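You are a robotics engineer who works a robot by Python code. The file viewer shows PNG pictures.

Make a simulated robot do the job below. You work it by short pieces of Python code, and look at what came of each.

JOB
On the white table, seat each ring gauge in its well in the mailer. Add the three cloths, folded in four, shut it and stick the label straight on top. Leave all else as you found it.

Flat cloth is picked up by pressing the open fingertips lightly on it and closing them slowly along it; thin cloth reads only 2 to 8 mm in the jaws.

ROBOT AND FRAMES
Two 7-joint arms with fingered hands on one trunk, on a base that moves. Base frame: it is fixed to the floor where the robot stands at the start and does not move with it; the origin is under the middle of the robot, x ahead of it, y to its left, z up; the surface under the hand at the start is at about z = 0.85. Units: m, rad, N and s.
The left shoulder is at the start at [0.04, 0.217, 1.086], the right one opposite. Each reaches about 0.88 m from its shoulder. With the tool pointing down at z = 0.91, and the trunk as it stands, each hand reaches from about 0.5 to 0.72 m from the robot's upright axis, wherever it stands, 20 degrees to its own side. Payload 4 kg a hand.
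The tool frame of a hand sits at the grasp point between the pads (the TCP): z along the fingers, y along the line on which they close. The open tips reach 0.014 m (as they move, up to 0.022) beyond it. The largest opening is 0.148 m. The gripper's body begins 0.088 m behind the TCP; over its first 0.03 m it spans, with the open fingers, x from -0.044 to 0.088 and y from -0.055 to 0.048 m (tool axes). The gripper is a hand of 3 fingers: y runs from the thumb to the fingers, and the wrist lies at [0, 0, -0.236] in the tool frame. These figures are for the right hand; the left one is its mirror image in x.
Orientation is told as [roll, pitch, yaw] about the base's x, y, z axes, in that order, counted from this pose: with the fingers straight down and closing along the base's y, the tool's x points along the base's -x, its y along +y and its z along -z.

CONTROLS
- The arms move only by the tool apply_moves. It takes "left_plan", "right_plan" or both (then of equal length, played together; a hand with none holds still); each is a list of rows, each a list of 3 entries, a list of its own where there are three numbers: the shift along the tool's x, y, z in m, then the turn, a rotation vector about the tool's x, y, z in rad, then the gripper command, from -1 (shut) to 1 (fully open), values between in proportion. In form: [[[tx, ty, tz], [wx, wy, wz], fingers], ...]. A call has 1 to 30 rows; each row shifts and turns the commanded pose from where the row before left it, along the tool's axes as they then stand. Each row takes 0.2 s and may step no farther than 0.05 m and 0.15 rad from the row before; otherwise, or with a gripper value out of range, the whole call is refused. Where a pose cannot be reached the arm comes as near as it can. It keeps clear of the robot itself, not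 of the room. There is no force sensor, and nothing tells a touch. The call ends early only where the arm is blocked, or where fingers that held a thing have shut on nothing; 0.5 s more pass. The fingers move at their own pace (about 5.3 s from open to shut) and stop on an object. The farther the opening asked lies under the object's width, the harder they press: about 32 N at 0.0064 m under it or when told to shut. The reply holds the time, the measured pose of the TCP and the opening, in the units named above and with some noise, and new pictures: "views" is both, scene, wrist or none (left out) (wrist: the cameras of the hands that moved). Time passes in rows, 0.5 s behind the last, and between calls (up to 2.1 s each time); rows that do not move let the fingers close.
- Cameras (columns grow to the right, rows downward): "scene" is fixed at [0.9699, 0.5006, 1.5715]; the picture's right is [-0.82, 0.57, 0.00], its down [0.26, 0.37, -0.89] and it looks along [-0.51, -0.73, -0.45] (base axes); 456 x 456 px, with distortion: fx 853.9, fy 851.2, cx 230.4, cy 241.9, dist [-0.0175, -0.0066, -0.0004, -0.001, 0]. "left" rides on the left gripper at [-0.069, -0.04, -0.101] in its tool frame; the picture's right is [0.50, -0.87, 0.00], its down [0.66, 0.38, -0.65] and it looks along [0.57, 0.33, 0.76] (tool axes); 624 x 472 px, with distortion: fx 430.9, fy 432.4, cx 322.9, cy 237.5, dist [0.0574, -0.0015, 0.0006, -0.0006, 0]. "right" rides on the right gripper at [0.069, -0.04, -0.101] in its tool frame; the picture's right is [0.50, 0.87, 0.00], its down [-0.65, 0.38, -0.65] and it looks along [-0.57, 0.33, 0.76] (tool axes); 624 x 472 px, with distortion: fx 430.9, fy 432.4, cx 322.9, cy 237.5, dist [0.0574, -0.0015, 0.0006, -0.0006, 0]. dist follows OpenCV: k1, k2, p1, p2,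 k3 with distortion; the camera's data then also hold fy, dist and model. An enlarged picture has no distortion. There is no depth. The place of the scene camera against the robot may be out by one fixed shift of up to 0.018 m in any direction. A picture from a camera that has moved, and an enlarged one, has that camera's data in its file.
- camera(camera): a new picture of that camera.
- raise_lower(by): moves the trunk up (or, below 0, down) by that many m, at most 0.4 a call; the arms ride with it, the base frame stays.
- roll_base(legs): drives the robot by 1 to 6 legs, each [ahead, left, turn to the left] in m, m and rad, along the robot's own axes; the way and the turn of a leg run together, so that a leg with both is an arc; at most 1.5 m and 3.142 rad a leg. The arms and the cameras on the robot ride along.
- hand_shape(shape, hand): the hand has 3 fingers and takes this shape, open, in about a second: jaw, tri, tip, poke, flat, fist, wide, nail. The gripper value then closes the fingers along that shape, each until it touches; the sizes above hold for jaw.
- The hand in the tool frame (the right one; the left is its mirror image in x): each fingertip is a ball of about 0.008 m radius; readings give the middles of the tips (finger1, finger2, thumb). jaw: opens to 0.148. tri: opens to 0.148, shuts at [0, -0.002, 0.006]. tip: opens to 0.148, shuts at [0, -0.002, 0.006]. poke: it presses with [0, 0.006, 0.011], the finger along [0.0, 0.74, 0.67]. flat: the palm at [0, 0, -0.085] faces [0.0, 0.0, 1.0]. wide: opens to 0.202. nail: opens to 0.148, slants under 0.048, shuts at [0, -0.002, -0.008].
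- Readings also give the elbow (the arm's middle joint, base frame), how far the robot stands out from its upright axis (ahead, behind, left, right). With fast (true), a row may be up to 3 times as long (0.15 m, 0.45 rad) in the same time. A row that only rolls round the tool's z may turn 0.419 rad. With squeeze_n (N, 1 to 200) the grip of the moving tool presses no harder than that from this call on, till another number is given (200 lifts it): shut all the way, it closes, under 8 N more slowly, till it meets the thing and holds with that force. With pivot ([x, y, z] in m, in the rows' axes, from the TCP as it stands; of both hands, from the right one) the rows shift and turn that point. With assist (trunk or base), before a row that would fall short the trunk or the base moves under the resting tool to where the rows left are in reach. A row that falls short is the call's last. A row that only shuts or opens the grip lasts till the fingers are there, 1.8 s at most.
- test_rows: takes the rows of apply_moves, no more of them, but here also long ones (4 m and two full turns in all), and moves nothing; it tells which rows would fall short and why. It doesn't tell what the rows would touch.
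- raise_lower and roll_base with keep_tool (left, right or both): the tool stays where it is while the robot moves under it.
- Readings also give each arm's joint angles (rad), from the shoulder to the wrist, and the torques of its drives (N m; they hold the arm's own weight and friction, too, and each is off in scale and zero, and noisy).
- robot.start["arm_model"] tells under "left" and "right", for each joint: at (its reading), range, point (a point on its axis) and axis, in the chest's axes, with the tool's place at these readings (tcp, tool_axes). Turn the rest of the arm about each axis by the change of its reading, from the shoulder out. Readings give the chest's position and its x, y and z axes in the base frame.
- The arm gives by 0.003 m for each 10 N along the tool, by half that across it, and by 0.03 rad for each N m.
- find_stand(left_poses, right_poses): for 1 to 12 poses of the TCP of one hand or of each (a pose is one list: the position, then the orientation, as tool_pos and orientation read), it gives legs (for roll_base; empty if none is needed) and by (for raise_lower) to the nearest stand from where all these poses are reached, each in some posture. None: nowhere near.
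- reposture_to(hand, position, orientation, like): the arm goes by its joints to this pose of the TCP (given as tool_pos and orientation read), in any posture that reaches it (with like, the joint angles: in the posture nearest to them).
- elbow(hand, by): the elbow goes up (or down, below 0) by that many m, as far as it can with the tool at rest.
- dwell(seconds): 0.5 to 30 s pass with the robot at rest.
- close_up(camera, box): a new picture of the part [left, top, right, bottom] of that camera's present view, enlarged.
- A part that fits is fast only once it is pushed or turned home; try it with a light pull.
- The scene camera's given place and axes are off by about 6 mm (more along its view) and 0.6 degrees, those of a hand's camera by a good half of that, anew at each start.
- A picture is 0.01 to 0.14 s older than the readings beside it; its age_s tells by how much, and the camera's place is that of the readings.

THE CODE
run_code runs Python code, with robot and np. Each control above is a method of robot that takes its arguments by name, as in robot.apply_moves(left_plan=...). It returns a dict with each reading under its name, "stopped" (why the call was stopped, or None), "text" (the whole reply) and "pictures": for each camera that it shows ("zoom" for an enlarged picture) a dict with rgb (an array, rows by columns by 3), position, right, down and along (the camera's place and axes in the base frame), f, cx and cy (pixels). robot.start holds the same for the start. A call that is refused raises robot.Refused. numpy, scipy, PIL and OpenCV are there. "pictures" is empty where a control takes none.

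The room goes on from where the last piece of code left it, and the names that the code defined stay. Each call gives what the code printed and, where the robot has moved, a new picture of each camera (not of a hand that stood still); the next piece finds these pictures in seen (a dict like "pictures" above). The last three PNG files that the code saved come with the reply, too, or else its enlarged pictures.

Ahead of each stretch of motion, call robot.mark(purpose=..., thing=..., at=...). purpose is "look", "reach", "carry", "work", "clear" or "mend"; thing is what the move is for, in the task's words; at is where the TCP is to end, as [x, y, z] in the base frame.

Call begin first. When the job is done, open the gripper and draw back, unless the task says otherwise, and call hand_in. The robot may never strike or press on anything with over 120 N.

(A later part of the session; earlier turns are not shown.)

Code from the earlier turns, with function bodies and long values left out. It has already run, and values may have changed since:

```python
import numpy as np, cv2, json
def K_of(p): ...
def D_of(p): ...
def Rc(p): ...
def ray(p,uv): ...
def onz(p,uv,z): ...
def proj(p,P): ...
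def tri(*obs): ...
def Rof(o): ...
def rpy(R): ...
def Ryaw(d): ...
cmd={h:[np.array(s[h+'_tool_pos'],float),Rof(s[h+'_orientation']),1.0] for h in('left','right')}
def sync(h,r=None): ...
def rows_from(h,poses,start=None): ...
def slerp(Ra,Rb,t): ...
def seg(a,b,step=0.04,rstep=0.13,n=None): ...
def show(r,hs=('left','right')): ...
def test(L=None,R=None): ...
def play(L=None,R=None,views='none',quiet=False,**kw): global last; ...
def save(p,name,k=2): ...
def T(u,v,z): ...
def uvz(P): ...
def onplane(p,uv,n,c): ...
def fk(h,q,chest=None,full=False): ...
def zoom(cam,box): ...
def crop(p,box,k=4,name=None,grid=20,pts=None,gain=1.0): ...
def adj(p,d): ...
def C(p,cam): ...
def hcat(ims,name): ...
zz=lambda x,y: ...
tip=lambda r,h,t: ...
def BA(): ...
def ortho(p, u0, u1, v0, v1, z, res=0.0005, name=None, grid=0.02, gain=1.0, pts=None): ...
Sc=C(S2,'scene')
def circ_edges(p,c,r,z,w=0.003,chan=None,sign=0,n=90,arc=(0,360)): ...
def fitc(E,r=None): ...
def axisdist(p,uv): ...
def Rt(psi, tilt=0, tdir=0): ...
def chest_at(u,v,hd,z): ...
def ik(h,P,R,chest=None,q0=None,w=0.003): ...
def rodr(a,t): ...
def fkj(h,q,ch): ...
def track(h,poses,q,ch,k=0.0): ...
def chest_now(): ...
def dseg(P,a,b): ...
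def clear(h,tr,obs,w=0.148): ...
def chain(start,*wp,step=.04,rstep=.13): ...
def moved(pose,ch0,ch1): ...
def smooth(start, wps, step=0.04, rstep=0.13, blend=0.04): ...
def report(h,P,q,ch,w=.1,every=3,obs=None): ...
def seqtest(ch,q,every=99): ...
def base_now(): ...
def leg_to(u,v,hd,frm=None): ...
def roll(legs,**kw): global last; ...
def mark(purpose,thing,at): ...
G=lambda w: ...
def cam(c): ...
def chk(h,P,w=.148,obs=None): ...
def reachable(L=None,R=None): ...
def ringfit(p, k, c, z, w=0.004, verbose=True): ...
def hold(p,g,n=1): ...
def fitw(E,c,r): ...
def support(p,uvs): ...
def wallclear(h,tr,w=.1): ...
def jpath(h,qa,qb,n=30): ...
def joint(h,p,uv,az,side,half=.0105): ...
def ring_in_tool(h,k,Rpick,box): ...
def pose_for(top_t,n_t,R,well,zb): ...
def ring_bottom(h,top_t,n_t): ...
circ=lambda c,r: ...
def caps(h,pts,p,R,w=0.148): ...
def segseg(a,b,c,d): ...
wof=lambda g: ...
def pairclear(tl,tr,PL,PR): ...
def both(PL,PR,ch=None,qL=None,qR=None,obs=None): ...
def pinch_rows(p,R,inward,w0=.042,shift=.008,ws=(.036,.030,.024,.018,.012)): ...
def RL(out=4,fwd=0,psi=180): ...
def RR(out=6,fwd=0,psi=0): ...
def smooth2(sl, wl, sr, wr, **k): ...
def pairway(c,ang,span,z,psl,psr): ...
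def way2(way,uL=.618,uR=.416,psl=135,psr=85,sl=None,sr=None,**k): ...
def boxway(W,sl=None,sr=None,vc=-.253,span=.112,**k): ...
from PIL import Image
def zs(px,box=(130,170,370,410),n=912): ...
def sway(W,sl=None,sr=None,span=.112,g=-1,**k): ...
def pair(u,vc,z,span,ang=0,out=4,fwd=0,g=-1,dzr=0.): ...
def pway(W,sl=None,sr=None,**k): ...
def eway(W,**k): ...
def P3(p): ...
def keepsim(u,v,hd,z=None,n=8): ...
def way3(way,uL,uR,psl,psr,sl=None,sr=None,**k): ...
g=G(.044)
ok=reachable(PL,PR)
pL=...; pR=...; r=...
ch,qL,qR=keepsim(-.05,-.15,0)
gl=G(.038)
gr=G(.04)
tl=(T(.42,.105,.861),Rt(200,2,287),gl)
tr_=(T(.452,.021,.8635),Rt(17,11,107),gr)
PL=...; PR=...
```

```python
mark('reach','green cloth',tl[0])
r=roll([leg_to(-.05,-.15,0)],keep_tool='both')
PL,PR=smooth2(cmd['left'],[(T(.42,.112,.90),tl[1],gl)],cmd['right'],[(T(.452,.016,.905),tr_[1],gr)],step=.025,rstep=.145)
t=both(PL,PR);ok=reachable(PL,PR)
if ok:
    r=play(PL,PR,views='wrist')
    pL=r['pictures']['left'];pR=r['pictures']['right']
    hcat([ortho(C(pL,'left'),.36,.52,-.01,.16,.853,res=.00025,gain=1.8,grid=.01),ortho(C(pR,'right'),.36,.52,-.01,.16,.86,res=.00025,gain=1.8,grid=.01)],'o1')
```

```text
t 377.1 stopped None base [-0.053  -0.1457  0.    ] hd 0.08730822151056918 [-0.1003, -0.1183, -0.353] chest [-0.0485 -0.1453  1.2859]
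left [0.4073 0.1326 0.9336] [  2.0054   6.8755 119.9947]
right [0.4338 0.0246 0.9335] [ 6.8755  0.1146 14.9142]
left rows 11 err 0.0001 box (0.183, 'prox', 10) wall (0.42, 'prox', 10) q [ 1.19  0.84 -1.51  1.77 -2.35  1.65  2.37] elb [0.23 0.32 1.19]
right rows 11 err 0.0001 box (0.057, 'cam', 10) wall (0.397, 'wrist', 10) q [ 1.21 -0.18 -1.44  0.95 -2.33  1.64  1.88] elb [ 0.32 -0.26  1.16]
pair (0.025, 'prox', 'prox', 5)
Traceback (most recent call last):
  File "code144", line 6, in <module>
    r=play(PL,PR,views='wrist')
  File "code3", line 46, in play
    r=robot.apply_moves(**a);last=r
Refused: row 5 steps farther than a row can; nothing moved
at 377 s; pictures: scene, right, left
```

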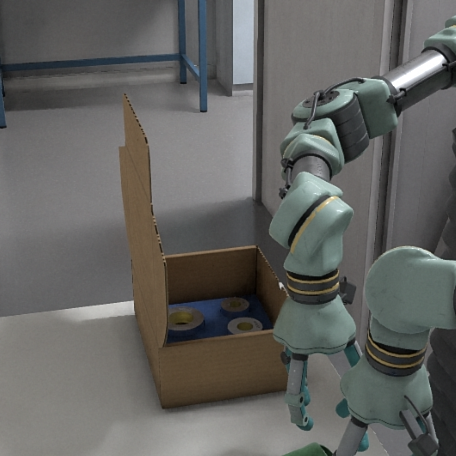

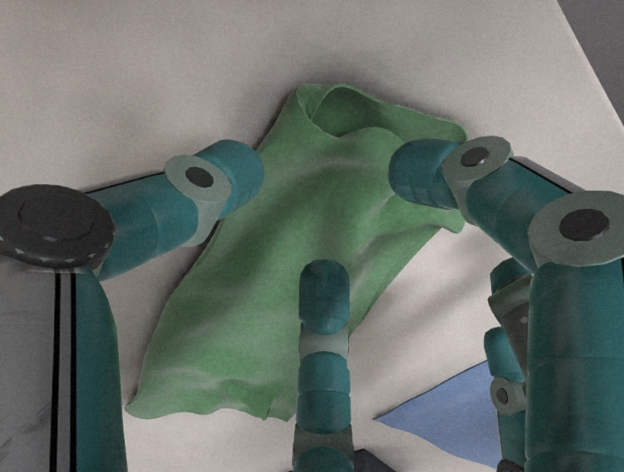

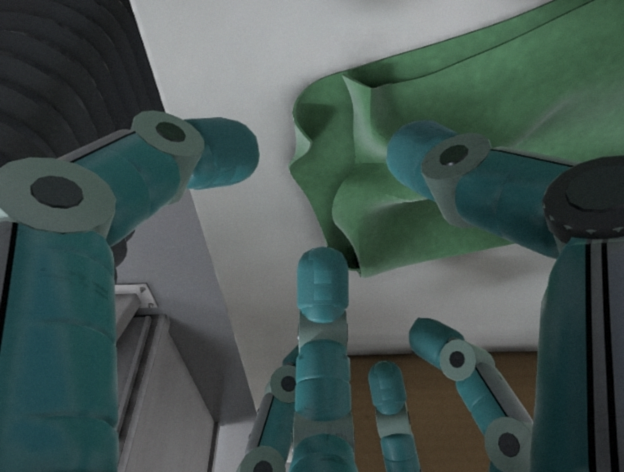

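```python
PL,PR=smooth2(cmd['left'],[(T(.42,.112,.90),tl[1],gl)],cmd['right'],[(T(.452,.016,.905),tr_[1],gr)],step=.025,rstep=.13)
r=play(PL,PR,views='wrist')
pL=r['pictures']['left'];pR=r['pictures']['right']
hcat([ortho(C(pL,'left'),.36,.52,-.01,.16,.853,res=.00025,gain=1.8,grid=.01),ortho(C(pR,'right'),.36,.52,-.01,.16,.86,res=.00025,gain=1.8,grid=.01)],'o1')
```

```text
t 381.1 stopped None
left [0.4319, -0.0427, 0.9005] [  2.2  -0.1 179.6] w 0.0383 err [-0.0009 -0.002   0.0005] q [1.194, 0.848, -1.504, 1.791, -2.351, 1.646, 2.379]
right [0.4286, -0.1437, 0.9054] [11.1 -0.2 -3.5] w 0.0394 err [-0.0009 -0.0019  0.0004] q [1.21, -0.173, -1.449, 0.983, -2.337, 1.642, 1.913]
at 381 s; pictures: scene, right, left, o1.png
```

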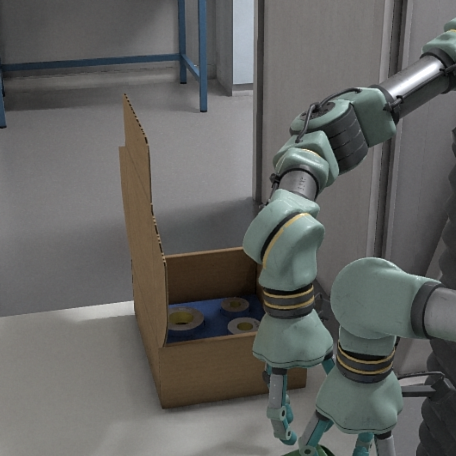

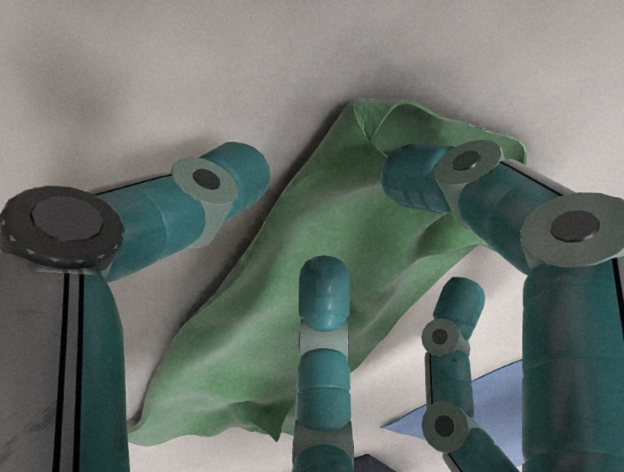

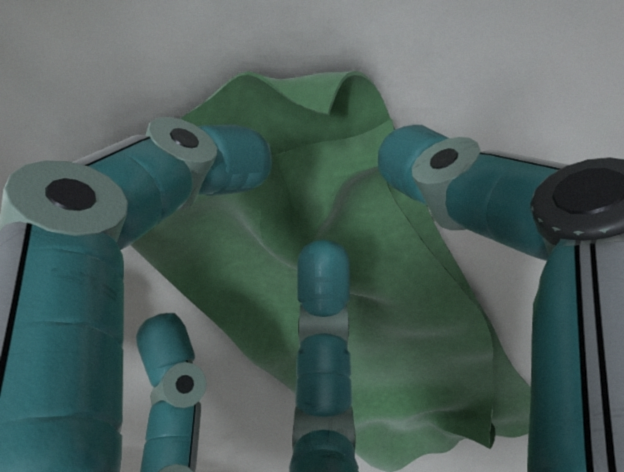

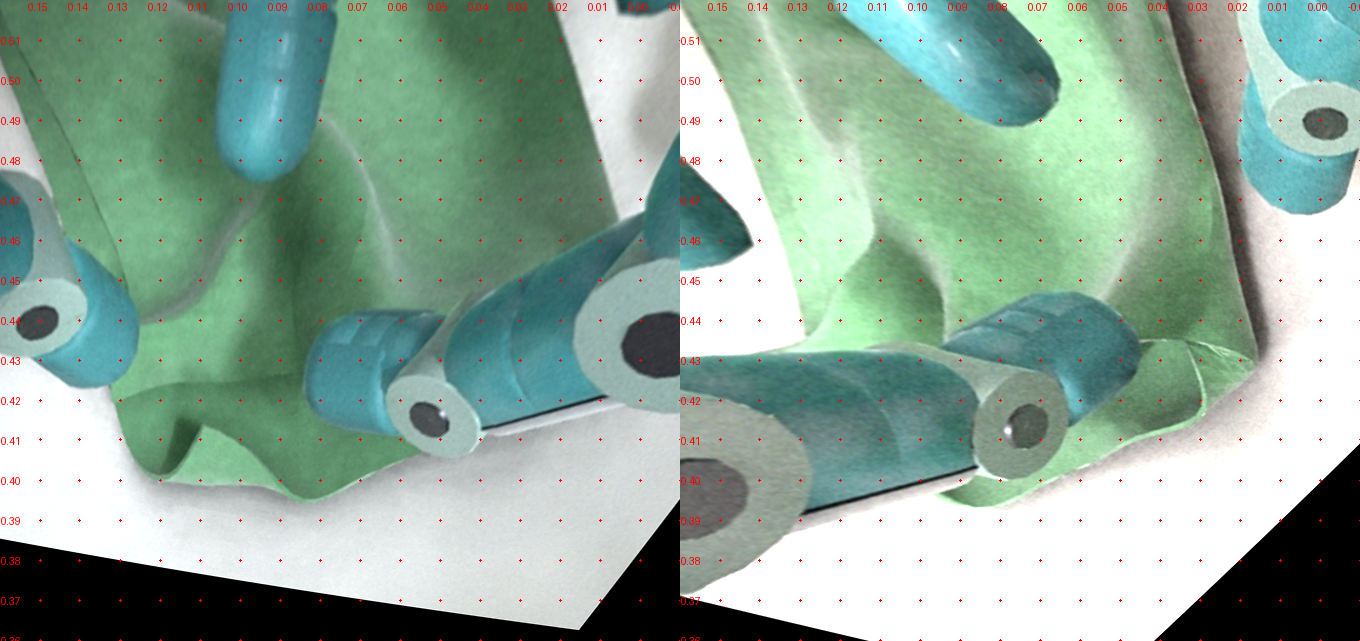

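```python
tl=(T(.42,.108,.8605),Rt(200,2,287),gl);tr_=(T(.455,.028,.8625),Rt(17,12,107),gr)
PL,PR=smooth2(cmd['left'],[tl],cmd['right'],[tr_],step=.02)
t=both(PL,PR)
r=play(PL,PR,views='wrist');a=r['pictures'];print(uvz(r['left_tool_pos']),uvz(r['right_tool_pos']))
mark('work','green cloth',tl[0])
r=play(hold(tl,-1,3),hold(tr_,-1,3));print(r['left_fingertips'],r['right_fingertips'])
mark('carry','green cloth',T(.42,.1,1.2))
PL,PR=smooth2(cmd['left'],[(T(.42,.108,.89),Rt(200,4,287),-1)],cmd['right'],[(T(.455,.028,.892),Rt(17,11,107),-1)],step=.015)
r=play(PL,PR,views='wrist')
hcat([crop(a['left'],(150,40,500,330),2,gain=2,grid=0),crop(a['right'],(150,40,500,330),2,gain=1.6,grid=0)],'h0')
hcat([crop(r['pictures']['left'],(150,40,500,330),2,gain=2,grid=0),crop(r['pictures']['right'],(150,40,500,330),2,gain=1.6,grid=0)],'h1')
```

```text
left rows 3 err 0.0 box (0.179, 'prox', 2) wall (0.42, 'prox', 0) q [ 1.12  0.8  -1.51  1.71 -2.38  1.57  2.39] elb [0.23 0.32 1.17]
right rows 3 err 0.0 box (0.047, 'cam', 1) wall (0.393, 'wrist', 2) q [ 1.14 -0.26 -1.44  0.75 -2.32  1.54  1.8 ] elb [ 0.3  -0.24  1.15]
pair (0.015, 'palm', 'palm', 2)
t 382.2 stopped None
left [0.4307, -0.0463, 0.8652] [  2.1   0.2 179.7] w 0.0391 err [-0.0007 -0.0019  0.0047] q [1.122, 0.815, -1.506, 1.726, -2.382, 1.58, 2.389]
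right [0.4353, -0.1355, 0.8686] [11.5 -0.3 -3.5] w 0.0403 err [-0.0012 -0.0039  0.0061] q [1.152, -0.25, -1.447, 0.787, -2.327, 1.552, 1.833]
[0.42   0.106  0.8652] [0.4553 0.0239 0.8686]
t 384.9 stopped None
left [0.4304, -0.0462, 0.8635] [  2.3   0.  179.7] w 0.0055 err [-0.001  -0.0018  0.003 ] q [1.119, 0.815, -1.504, 1.728, -2.381, 1.576, 2.389]
right [0.4359, -0.1324, 0.8663] [12.  -0.3 -3.3] w 0.0012 err [-0.0006 -0.0008  0.0038] q [1.147, -0.25, -1.443, 0.789, -2.325, 1.543, 1.833]
[[-0.004, 0.0059, 0.0028], [0.0069, 0.0028, 0.0033], [0.0003, -0.0023, 0.0014]] [[0.0071, 0.0086, 0.0075], [-0.0066, 0.0018, 0.0049], [0.0, -0.0062, 0.0037]]
t 386.1 stopped None
left [0.4307, -0.0458, 0.8901] [  4.1  -0.3 179.6] w 0.0 err [-0.0007 -0.0014  0.0001] q [1.152, 0.852, -1.477, 1.782, -2.346, 1.604, 2.377]
right [0.4361, -0.1336, 0.8919] [10.9 -0.1 -3.3] w 0.0009 err [-0.0004 -0.002  -0.0001] q [1.196, -0.232, -1.456, 0.864, -2.325, 1.604, 1.869]
at 386 s; pictures: scene, right, left, h0.png, h1.png
```

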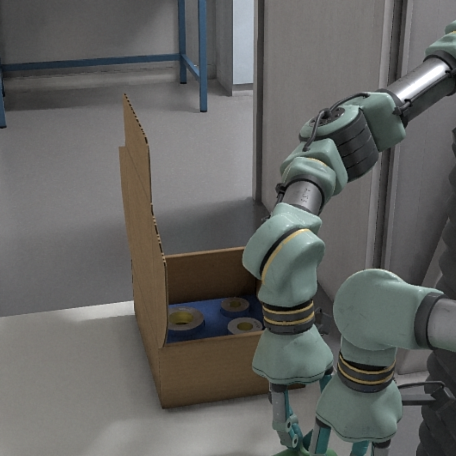

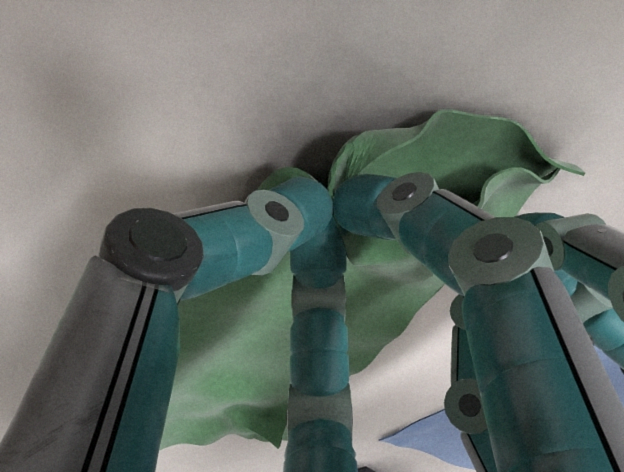

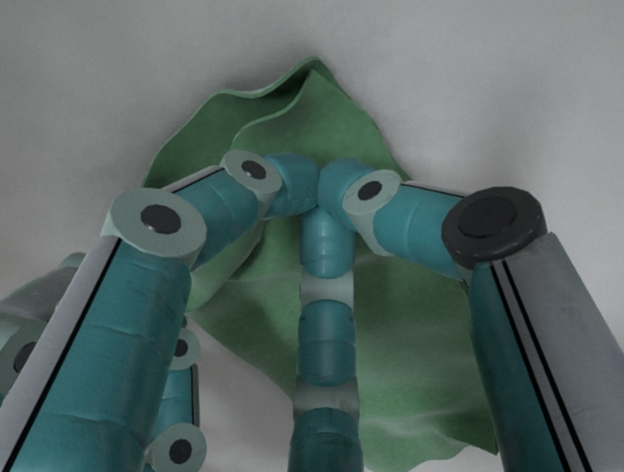

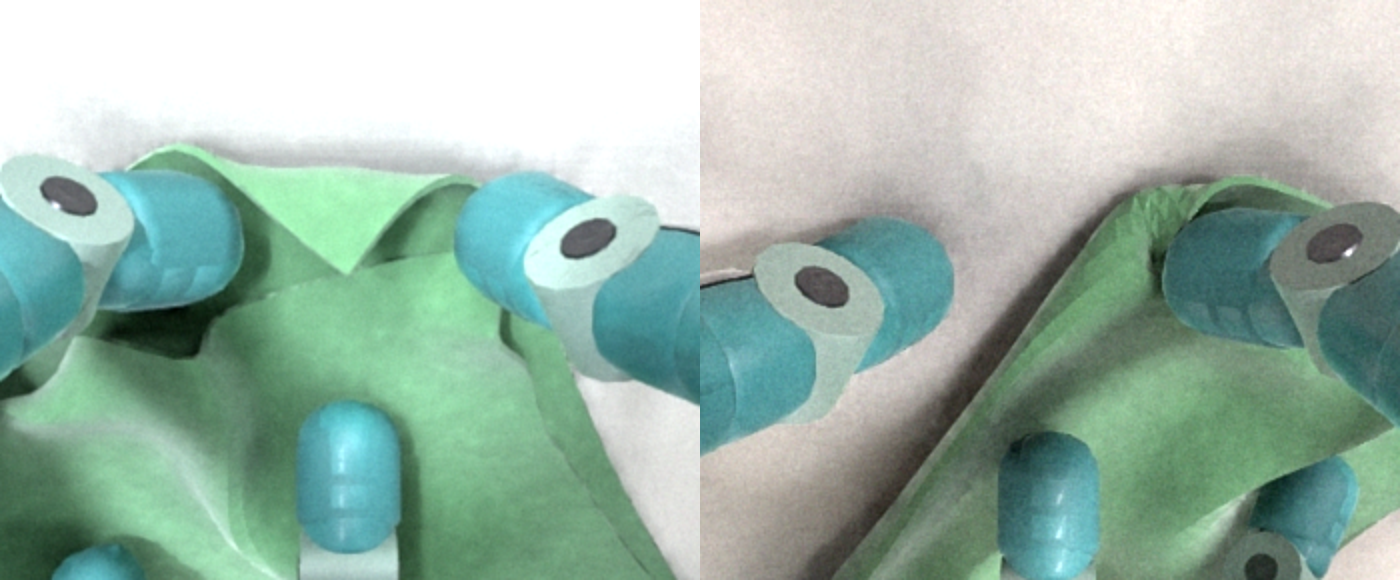

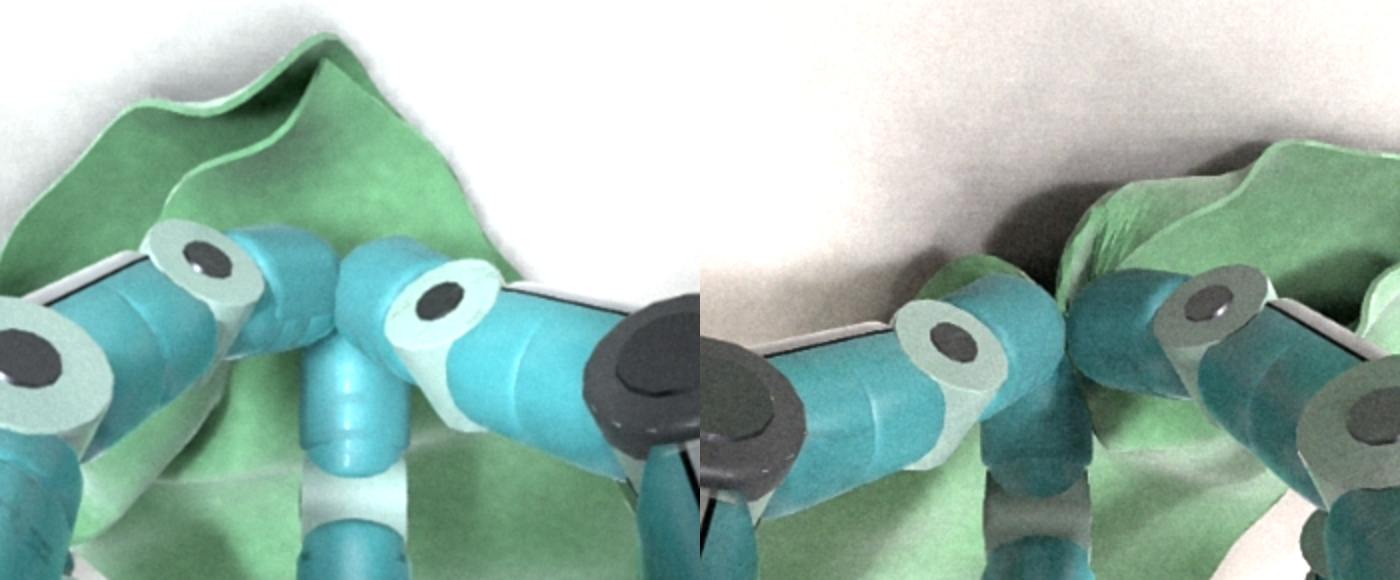

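```python
pL=r['pictures']['left'];pR=r['pictures']['right'];Lc=C(pL,'left');Rc_=C(pR,'right')
for a,b in [((312,70),(583,172)),((313,57),(555,172)),((218,92),(440,111)),((240,130),(515,168))]:
    X,e=tri((Lc,a),(Rc_,b));print(a,b,P3(X),np.round(e,4))
for px in [(313,57),(345,90),(380,135),(408,180),(468,290),(218,92),(150,175)]:
    print(px,[P3(onz(Lc,px,z)) for z in (.853,.865)])
zr=zoom('right',[400,80,624,248]);Image.fromarray(np.clip(zr['rgb']*1.8,0,255).astype(np.uint8)).resize((1120,840)).save('z1.png')
ortho(Lc,.36,.52,.0,.17,.855,res=.00025,gain=1.8,grid=.01,name='o1')
```

```text
(312, 70) (583, 172) [0.387, 0.106, 0.868] [0.001 0.001]
(313, 57) (555, 172) [0.391, 0.106, 0.859] [0.0027 0.0027]
(218, 92) (440, 111) [0.409, 0.064, 0.834] [0.0046 0.0046]
(240, 130) (515, 168) [0.403, 0.08, 0.869] [0.0005 0.0005]
(313, 57) [[0.39, 0.104, 0.853], [0.386, 0.106, 0.865]]
(345, 90) [[0.402, 0.113, 0.853], [0.397, 0.114, 0.865]]
(380, 135) [[0.42, 0.123, 0.853], [0.413, 0.123, 0.865]]
(408, 180) [[0.44, 0.131, 0.853], [0.431, 0.131, 0.865]]
(468, 290) [[0.506, 0.156, 0.853], [0.492, 0.153, 0.865]]
(218, 92) [[0.397, 0.071, 0.853], [0.392, 0.076, 0.865]]
(150, 175) [[0.425, 0.033, 0.853], [0.418, 0.041, 0.865]]
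at 386 s; pictures: z1.png, o1.png
```

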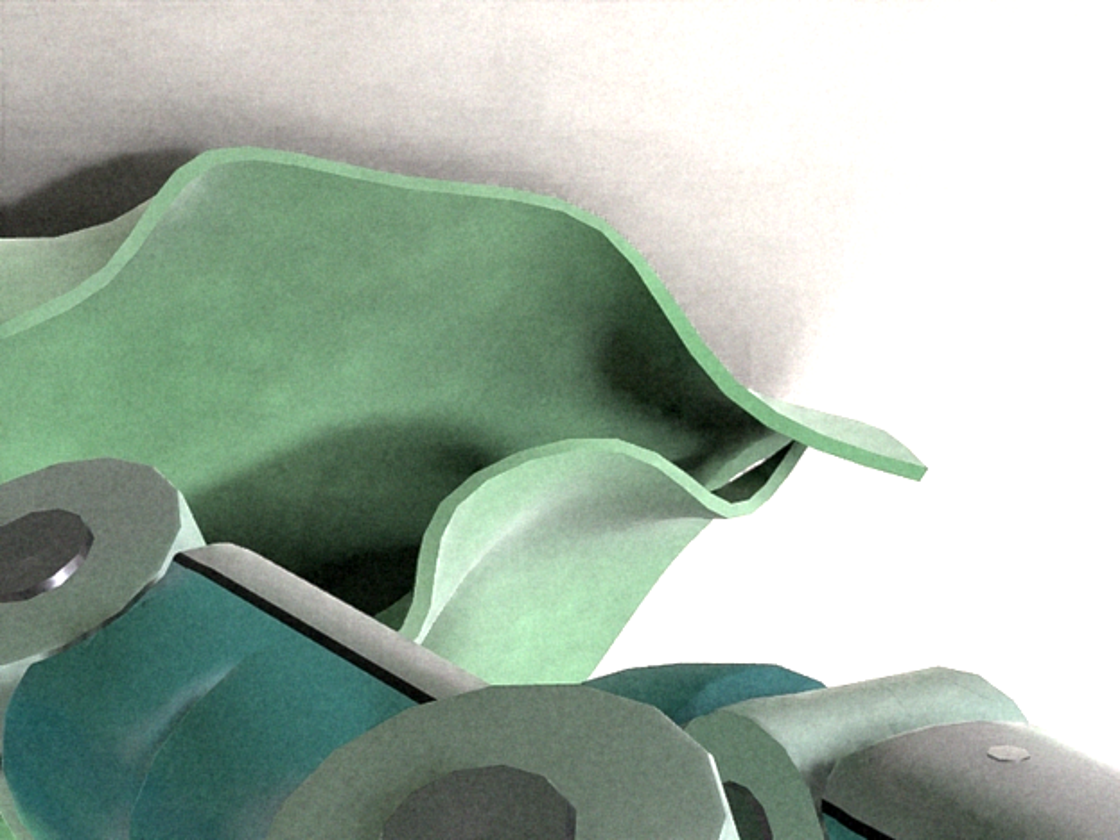

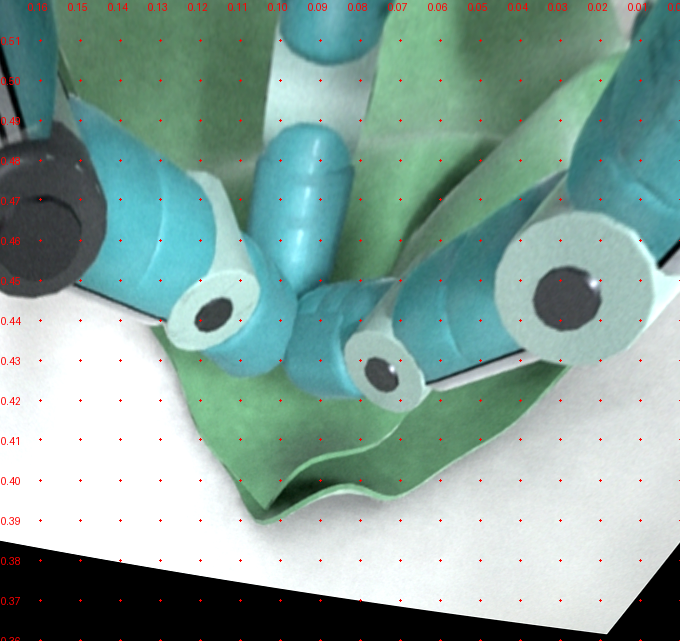

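```python
gl=G(.048)
tl=(T(.405,.098,.861),Rt(172,1,300),gl)
PL=smooth(cmd['left'],[(T(.408,.10,.895),tl[1],gl)],step=.01)
PL2=smooth(PL[-1],[tl],step=.02)
both(PL+PL2,[tuple(cmd['right'])])
mark('mend','green cloth',tl[0])
r=play(PL+hold(PL[-1],gl,1)+PL2,None,views='wrist');print(uvz(r['left_tool_pos']))
Image.fromarray(np.clip(r['pictures']['left']['rgb']*2.0,0,255).astype(np.uint8)).resize((1248,944)).save('l0.png')
```

```text
left rows 7 err 0.0 box (0.174, 'palm', 6) wall (0.424, 'prox', 0) q [ 1.17  0.8  -1.61  1.78 -2.37  1.55  2.  ] elb [0.24 0.31 1.18]
right rows 1 err 0.0001 box (0.059, 'cam', 0) wall (0.394, 'wrist', 0) q [ 1.19 -0.24 -1.45  0.83 -2.32  1.6   1.85] elb [ 0.31 -0.24  1.16]
pair (0.01, 'palm', 'palm', 4)
t 388.4 stopped None
left [0.4138, -0.0508, 0.8651] [  1.    1.  151.8] w 0.0478 err [-0.     -0.0022  0.0041] q [1.168, 0.813, -1.592, 1.798, -2.382, 1.555, 2.004]
[0.4057 0.0959 0.8651]
at 388 s; pictures: scene, left, l0.png
```

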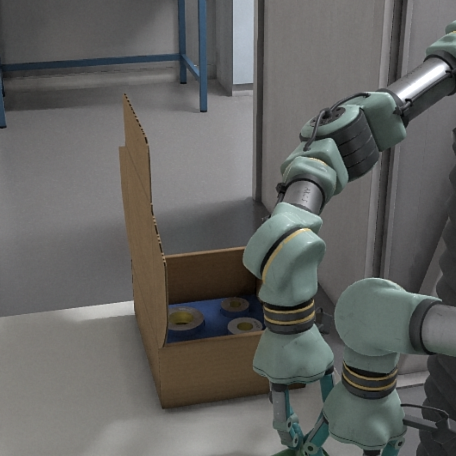

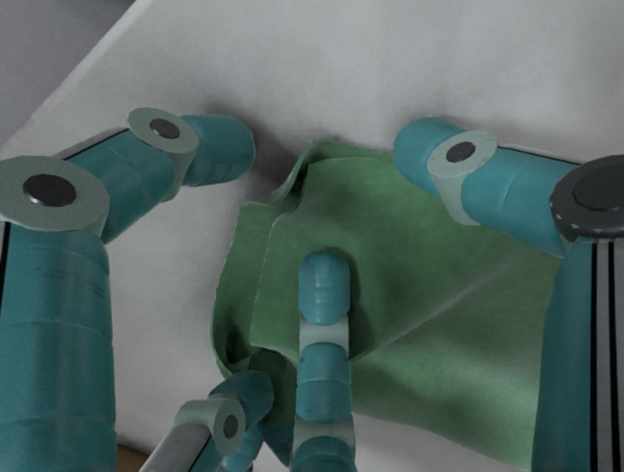

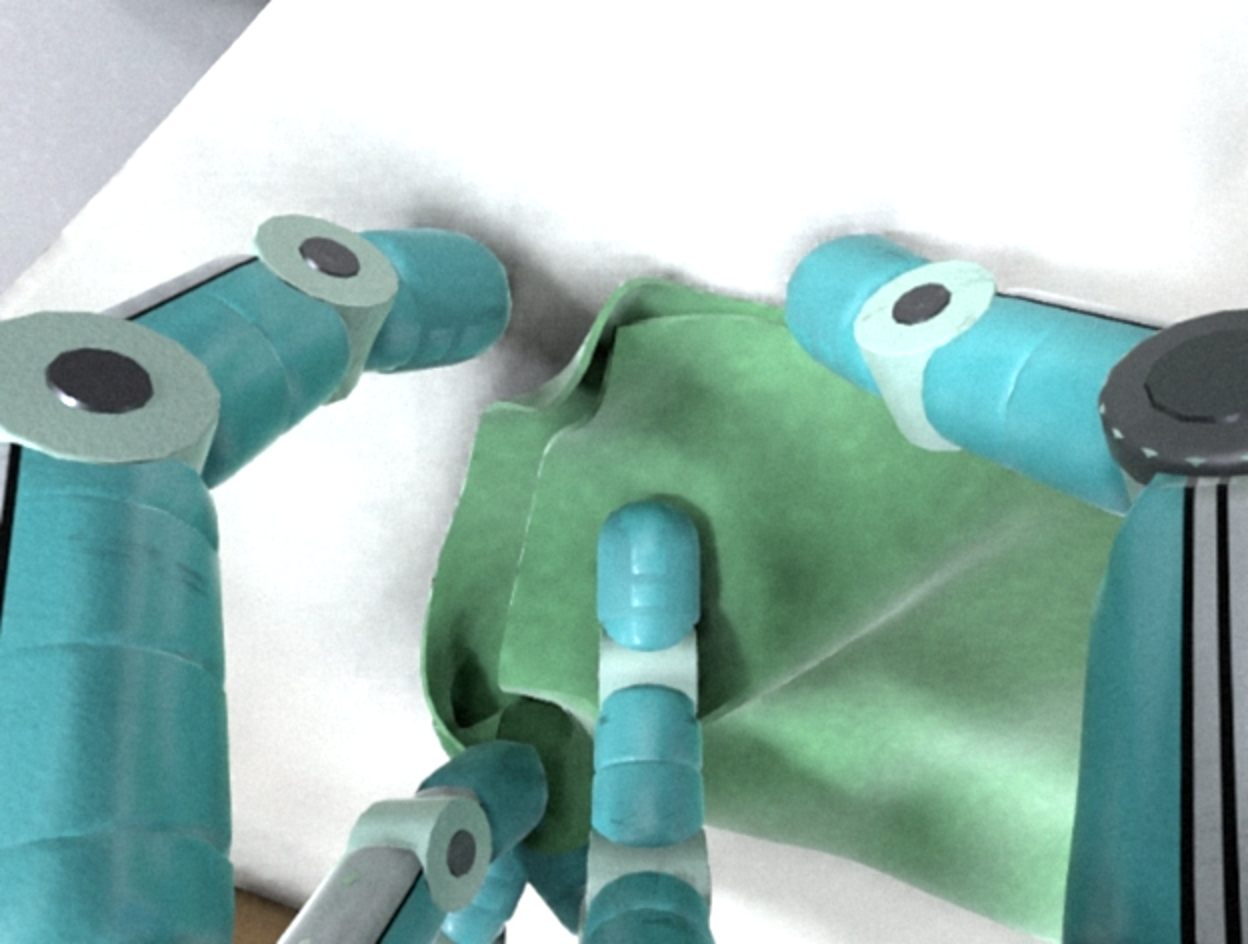

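```python
r=play(hold(tl,-1,3),None,views='wrist');print(r['left_fingertips']);a=r['pictures']['left']
mark('carry','green cloth',T(.42,.1,1.2))
PL=smooth(cmd['left'],[(T(.412,.101,.892),Rt(180,4,295),-1)],step=.012)
both(PL,[tuple(cmd['right'])])
r=play(PL,None,views='wrist');print(r['left_fingertips'])
hcat([crop(a,(150,40,500,330),2,gain=2,grid=0),crop(r['pictures']['left'],(150,40,500,330),2,gain=2,grid=0)],'h1')
pR=cam('right');Image.fromarray(np.clip(pR['rgb']*1.6,0,255).astype(np.uint8)).resize((1248,944)).save('r0.png')
```

```text
t 391.5 stopped None
left [0.4139, -0.0511, 0.8649] [  1.1   1.  151.7] w 0.0078 err [ 0.0001 -0.0025  0.0039] q [1.168, 0.813, -1.592, 1.796, -2.381, 1.555, 2.002]
[[-0.0054, 0.0071, 0.0061], [0.0113, 0.0064, 0.0004], [-0.0003, -0.0069, 0.0052]]
left rows 4 err 0.0001 box (0.176, 'palm', 0) wall (0.437, 'prox', 3) q [ 1.18  0.85 -1.53  1.81 -2.34  1.58  2.09] elb [0.23 0.33 1.19]
right rows 1 err 0.0 box (0.059, 'cam', 0) wall (0.394, 'wrist', 0) q [ 1.19 -0.25 -1.45  0.82 -2.31  1.6   1.84] elb [ 0.31 -0.24  1.16]
pair (0.013, 'palm', 'palm', 0)
t 392.8 stopped None
left [0.4207, -0.05, 0.8924] [  3.7   1.7 159.9] w 0.0075 err [-0.0008 -0.0018  0.0004] q [1.18, 0.855, -1.525, 1.833, -2.349, 1.581, 2.101]
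[[-0.0045, 0.0071, 0.0059], [0.011, 0.0055, 0.0], [-0.0003, -0.0069, 0.0052]]
at 393 s; pictures: scene, left, h1.png, r0.png
```

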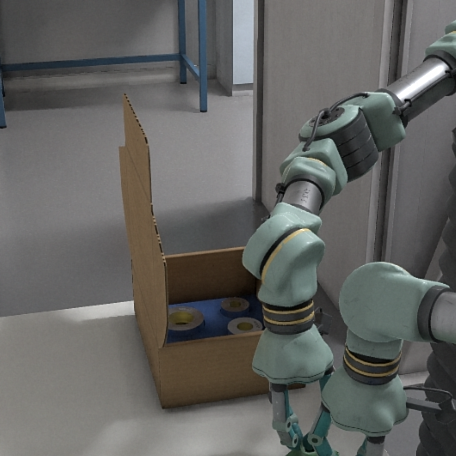

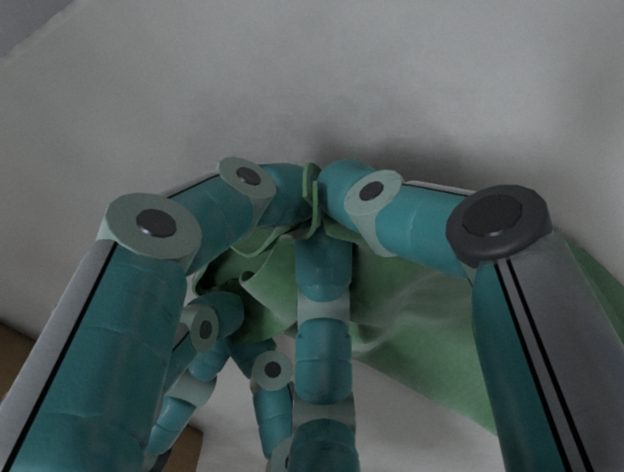

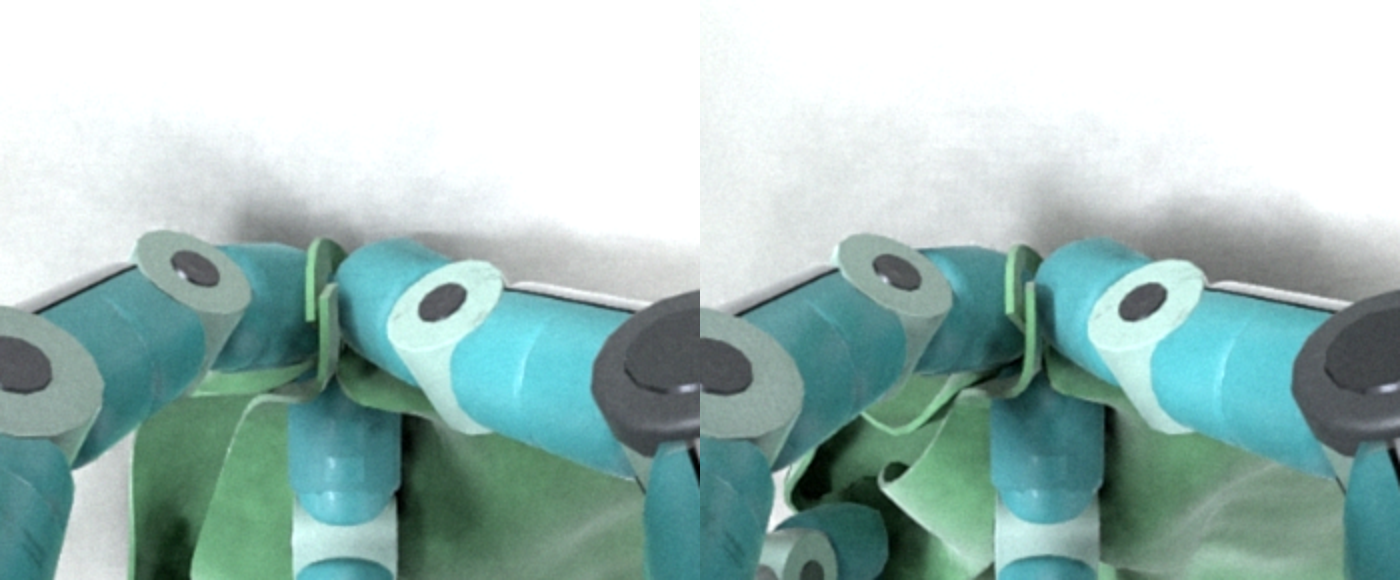

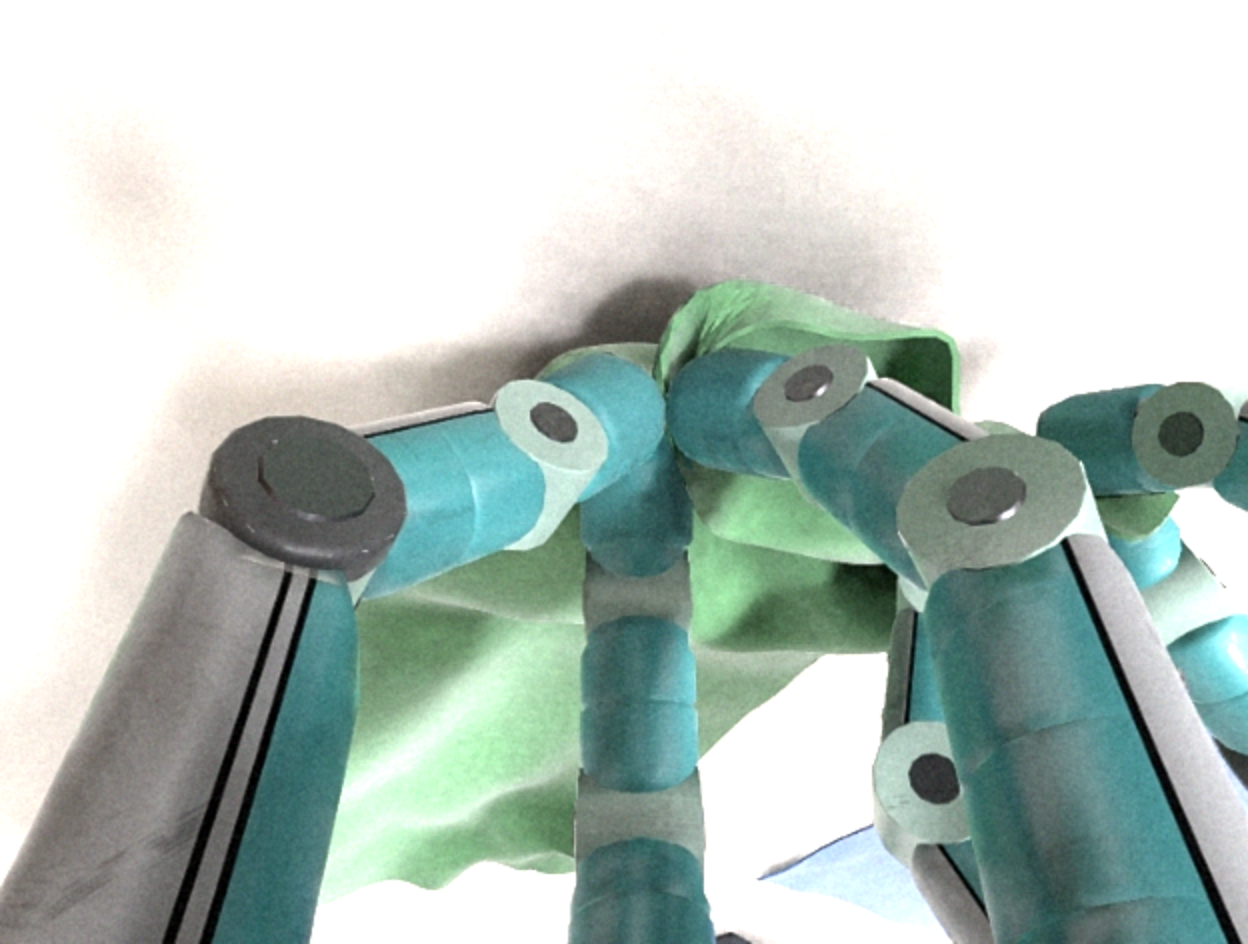

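```python
def ep(u,vc,z,fwd=0,out=6,span=.105,du=.018,dz=-.005,g=-1):
    return (T(u,vc+span/2,z),RL(out,fwd,170),g),(T(u+du,vc-span/2,z+dz),RR(out,fwd,0),g)
W=[((T(.42,.108,.96),Rt(178,5,290),-1),(T(.457,.022,.958),Rt(12,9,103),-1)),ep(.44,.05,1.15),ep(.435,.0,1.27),ep(.425,-.253,1.275)]
PL,PR=pway(W,step=.035,blend=.04)
both(PL,PR);ok=reachable(PL,PR);print(ok)
if ok:
    mark('carry','green cloth',T(.455,-.2,.905))
    r=play(PL,PR)
    z1=zoom('scene',[130,60,400,400]);Image.fromarray(z1['rgb']).resize((int(z1['rgb'].shape[1]*2.2),int(z1['rgb'].shape[0]*2.2))).save('z1.png')
```

```text
left rows 21 err 0.0 box (0.154, 'prox', 17) wall (0.415, 'prox', 8) q [ 1.93  0.07 -1.39  1.3  -2.01  2.2   1.93] elb [0.33 0.07 1.42]
right rows 21 err 0.0 box (0.073, 'cam', 0) wall (0.39, 'prox', 8) q [ 1.91  0.59 -1.39  1.55 -2.08  2.33  1.77] elb [ 0.29 -0.54  1.4 ]
pair (0.017, 'palm', 'palm', 0)
True
t 397.6 stopped None
left [0.3259, -0.3408, 1.2767] [  5.9   0.9 149.3] w 0.0067 err [-0.0031 -0.0053  0.0017] q [1.95, 0.082, -1.395, 1.319, -1.981, 2.18, 1.948]
right [0.3065, -0.4428, 1.2704] [  6.5  -0.1 -20.3] w 0.0009 err [-0.003  -0.0026  0.0004] q [1.911, 0.592, -1.379, 1.574, -2.079, 2.33, 1.796]
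at 399 s; pictures: scene, right, left, z1.png
```

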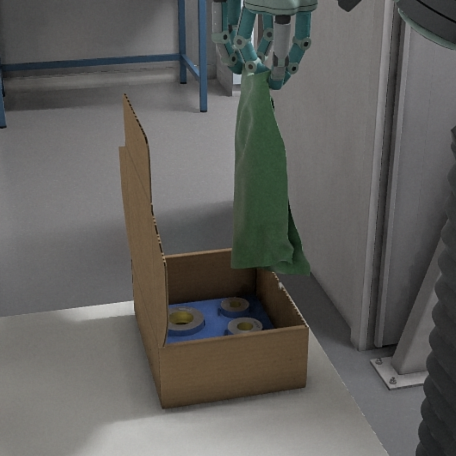

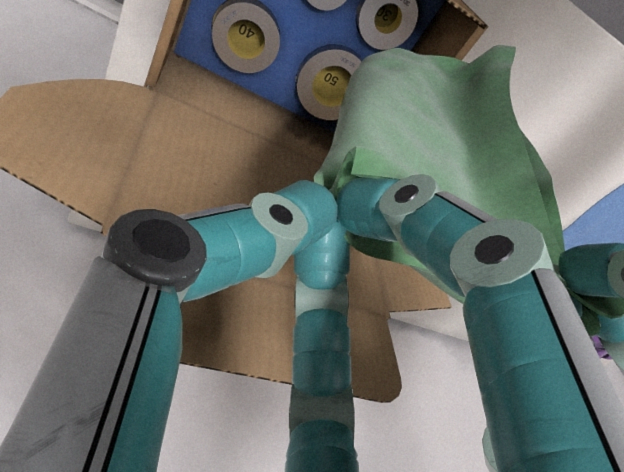

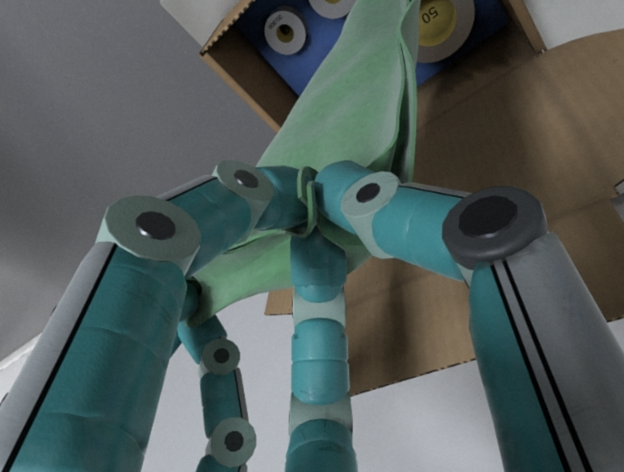

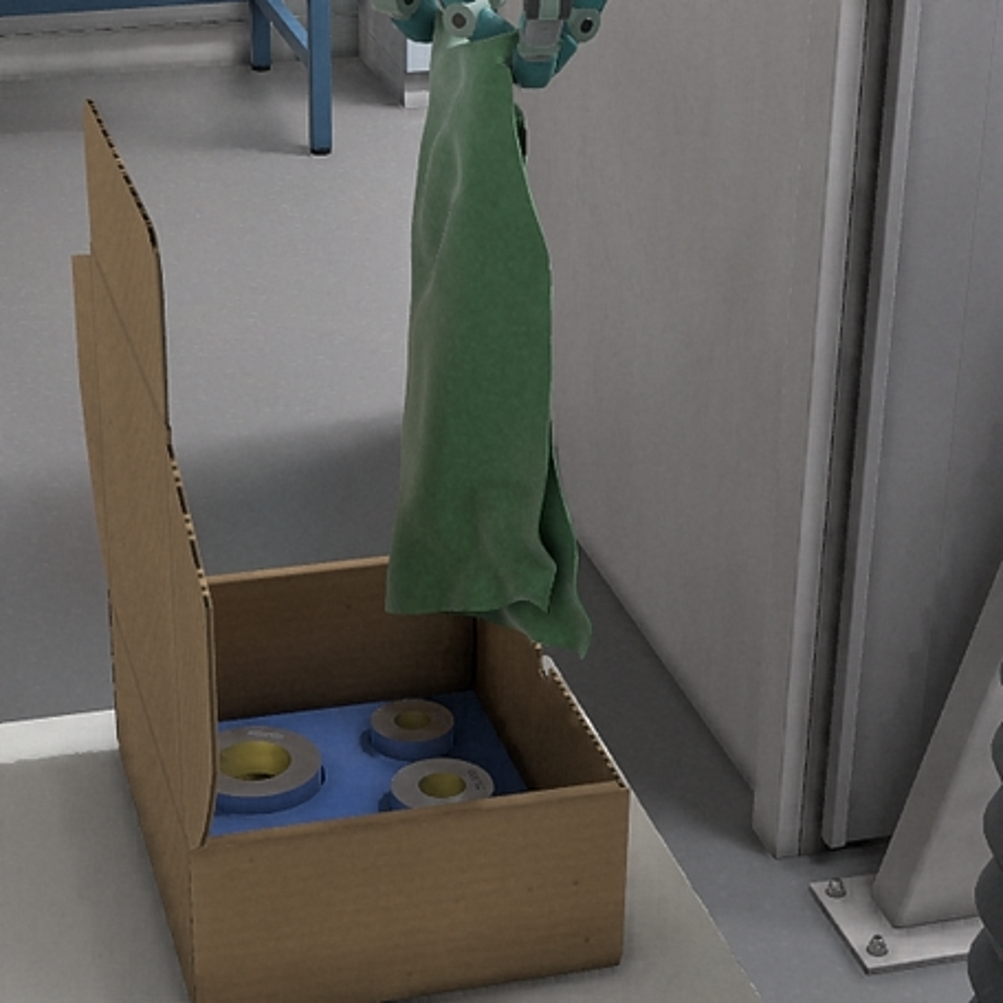

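```python
pS=cam('scene');pR=cam('right');pL=cam('left');Rc_=C(pR,'right');Lc=C(pL,'left')
def zs(px,box,k): return (box[0]+(px[0]+.5)/k[0]-.5,box[1]+(px[1]+.5)/k[1]-.5)
hcat([crop(pS,(210,220,330,300),6,gain=1.5,grid=10),crop(pR,(330,20,560,140),4,gain=1.3)],'h1')
for a,b in [((308,275),(513,46)),((233,267),(365,55))]:
    X,e=tri((Sc,a),(Rc_,b));print(P3(X),np.round(e,4))
```

```text
[0.393, -0.134, 1.024] [0.0015 0.0015]
[0.467, -0.227, 0.996] [0.0069 0.0069]
at 400 s; pictures: h1.png
```

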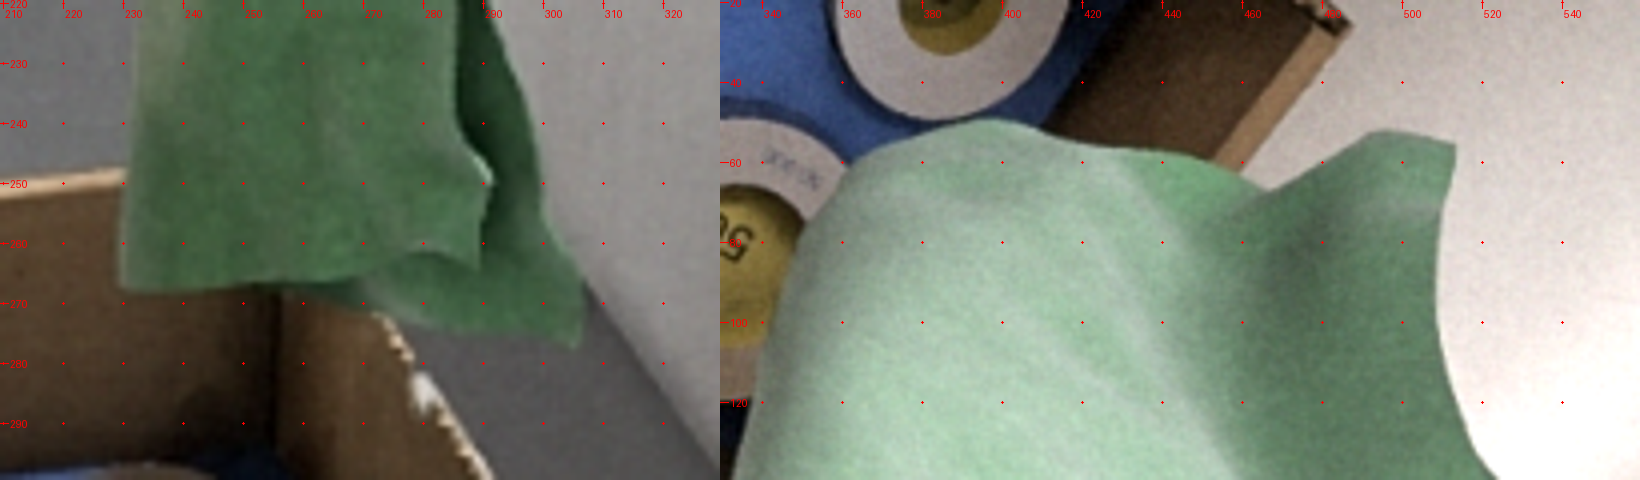

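```python
pS=cam('scene');pR=cam('right');pL=cam('left');Rc_=C(pR,'right');Lc=C(pL,'left')
hcat([crop(pS,(210,220,330,300),6,gain=1.5,grid=10),crop(pR,(300,20,560,200),3.2,gain=1.3)],'h1')
crop(pL,(300,0,460,200),4,gain=1.4,name='l1')
```

```text
at 400 s; pictures: h1.png, l1.png
```

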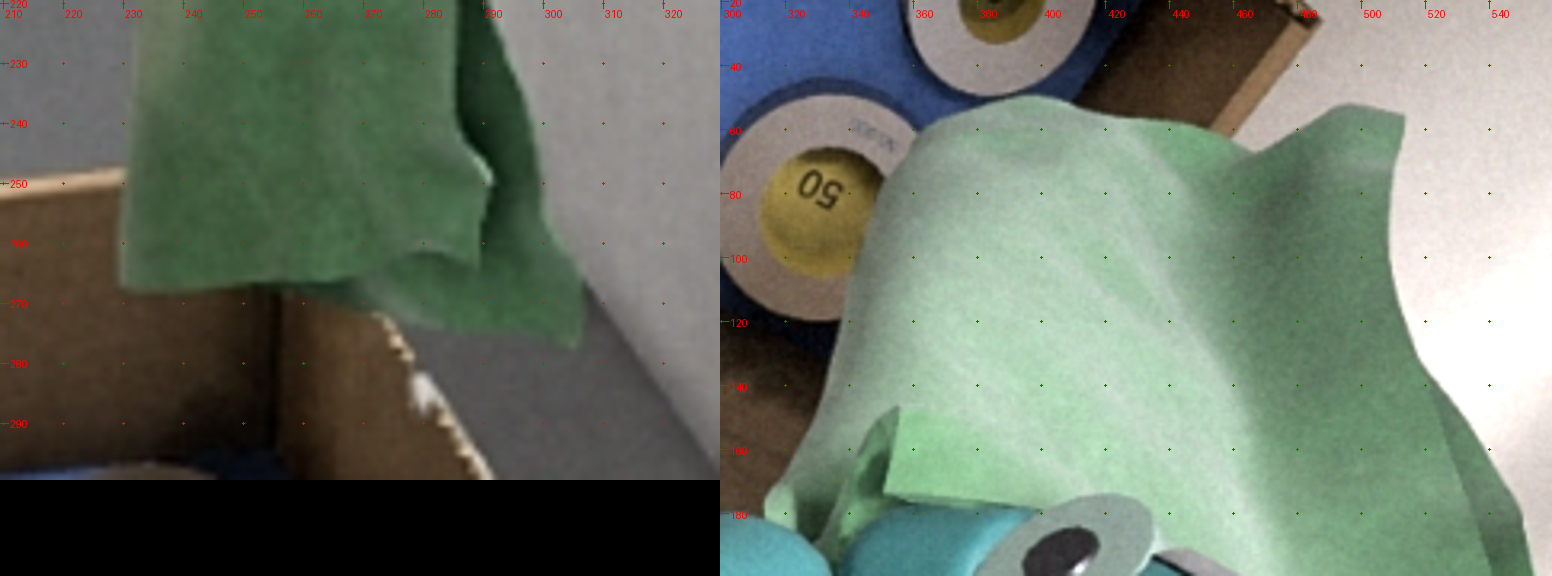

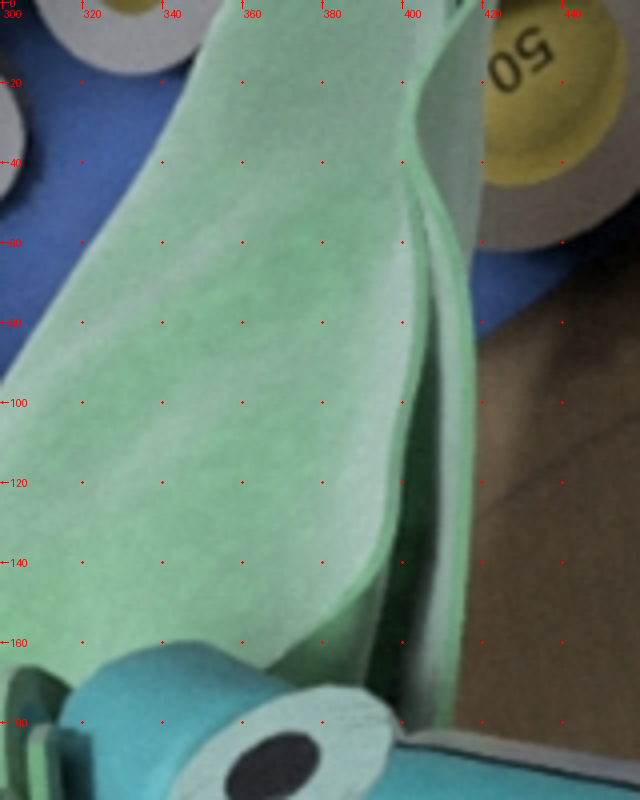

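```python
W=[ep(.455,-.268,1.215,du=-.012,dz=.014,span=.104)]
PL,PR=pway(W,step=.012,blend=.02)
both(PL,PR);ok=reachable(PL,PR);print(ok)
if ok: r=play(PL,PR)
```

```text
left rows 7 err 0.0002 box (0.103, 'prox', 6) wall (0.399, 'prox', 6) q [ 1.83  0.04 -1.44  1.25 -2.04  2.08  1.94] elb [0.34 0.06 1.38]
right rows 7 err 0.0001 box (0.115, 'prox', 6) wall (0.405, 'prox', 6) q [ 1.82  0.64 -1.38  1.63 -2.1   2.26  1.82] elb [ 0.29 -0.56  1.37]
pair (0.029, 'palm', 'palm', 3)
True
t 401.6 stopped None
left [0.3475, -0.3658, 1.2183] [  6.2   0.9 149.2] w 0.0067 err [-0.0043 -0.0054  0.0033] q [1.843, 0.038, -1.433, 1.258, -2.023, 2.079, 1.948]
right [0.3026, -0.4566, 1.2289] [  6.2  -0.2 -20.3] w 0.0009 err [-0.0019 -0.0028 -0.0001] q [1.824, 0.649, -1.37, 1.658, -2.1, 2.264, 1.836]
at 402 s; pictures: scene, right, left
```

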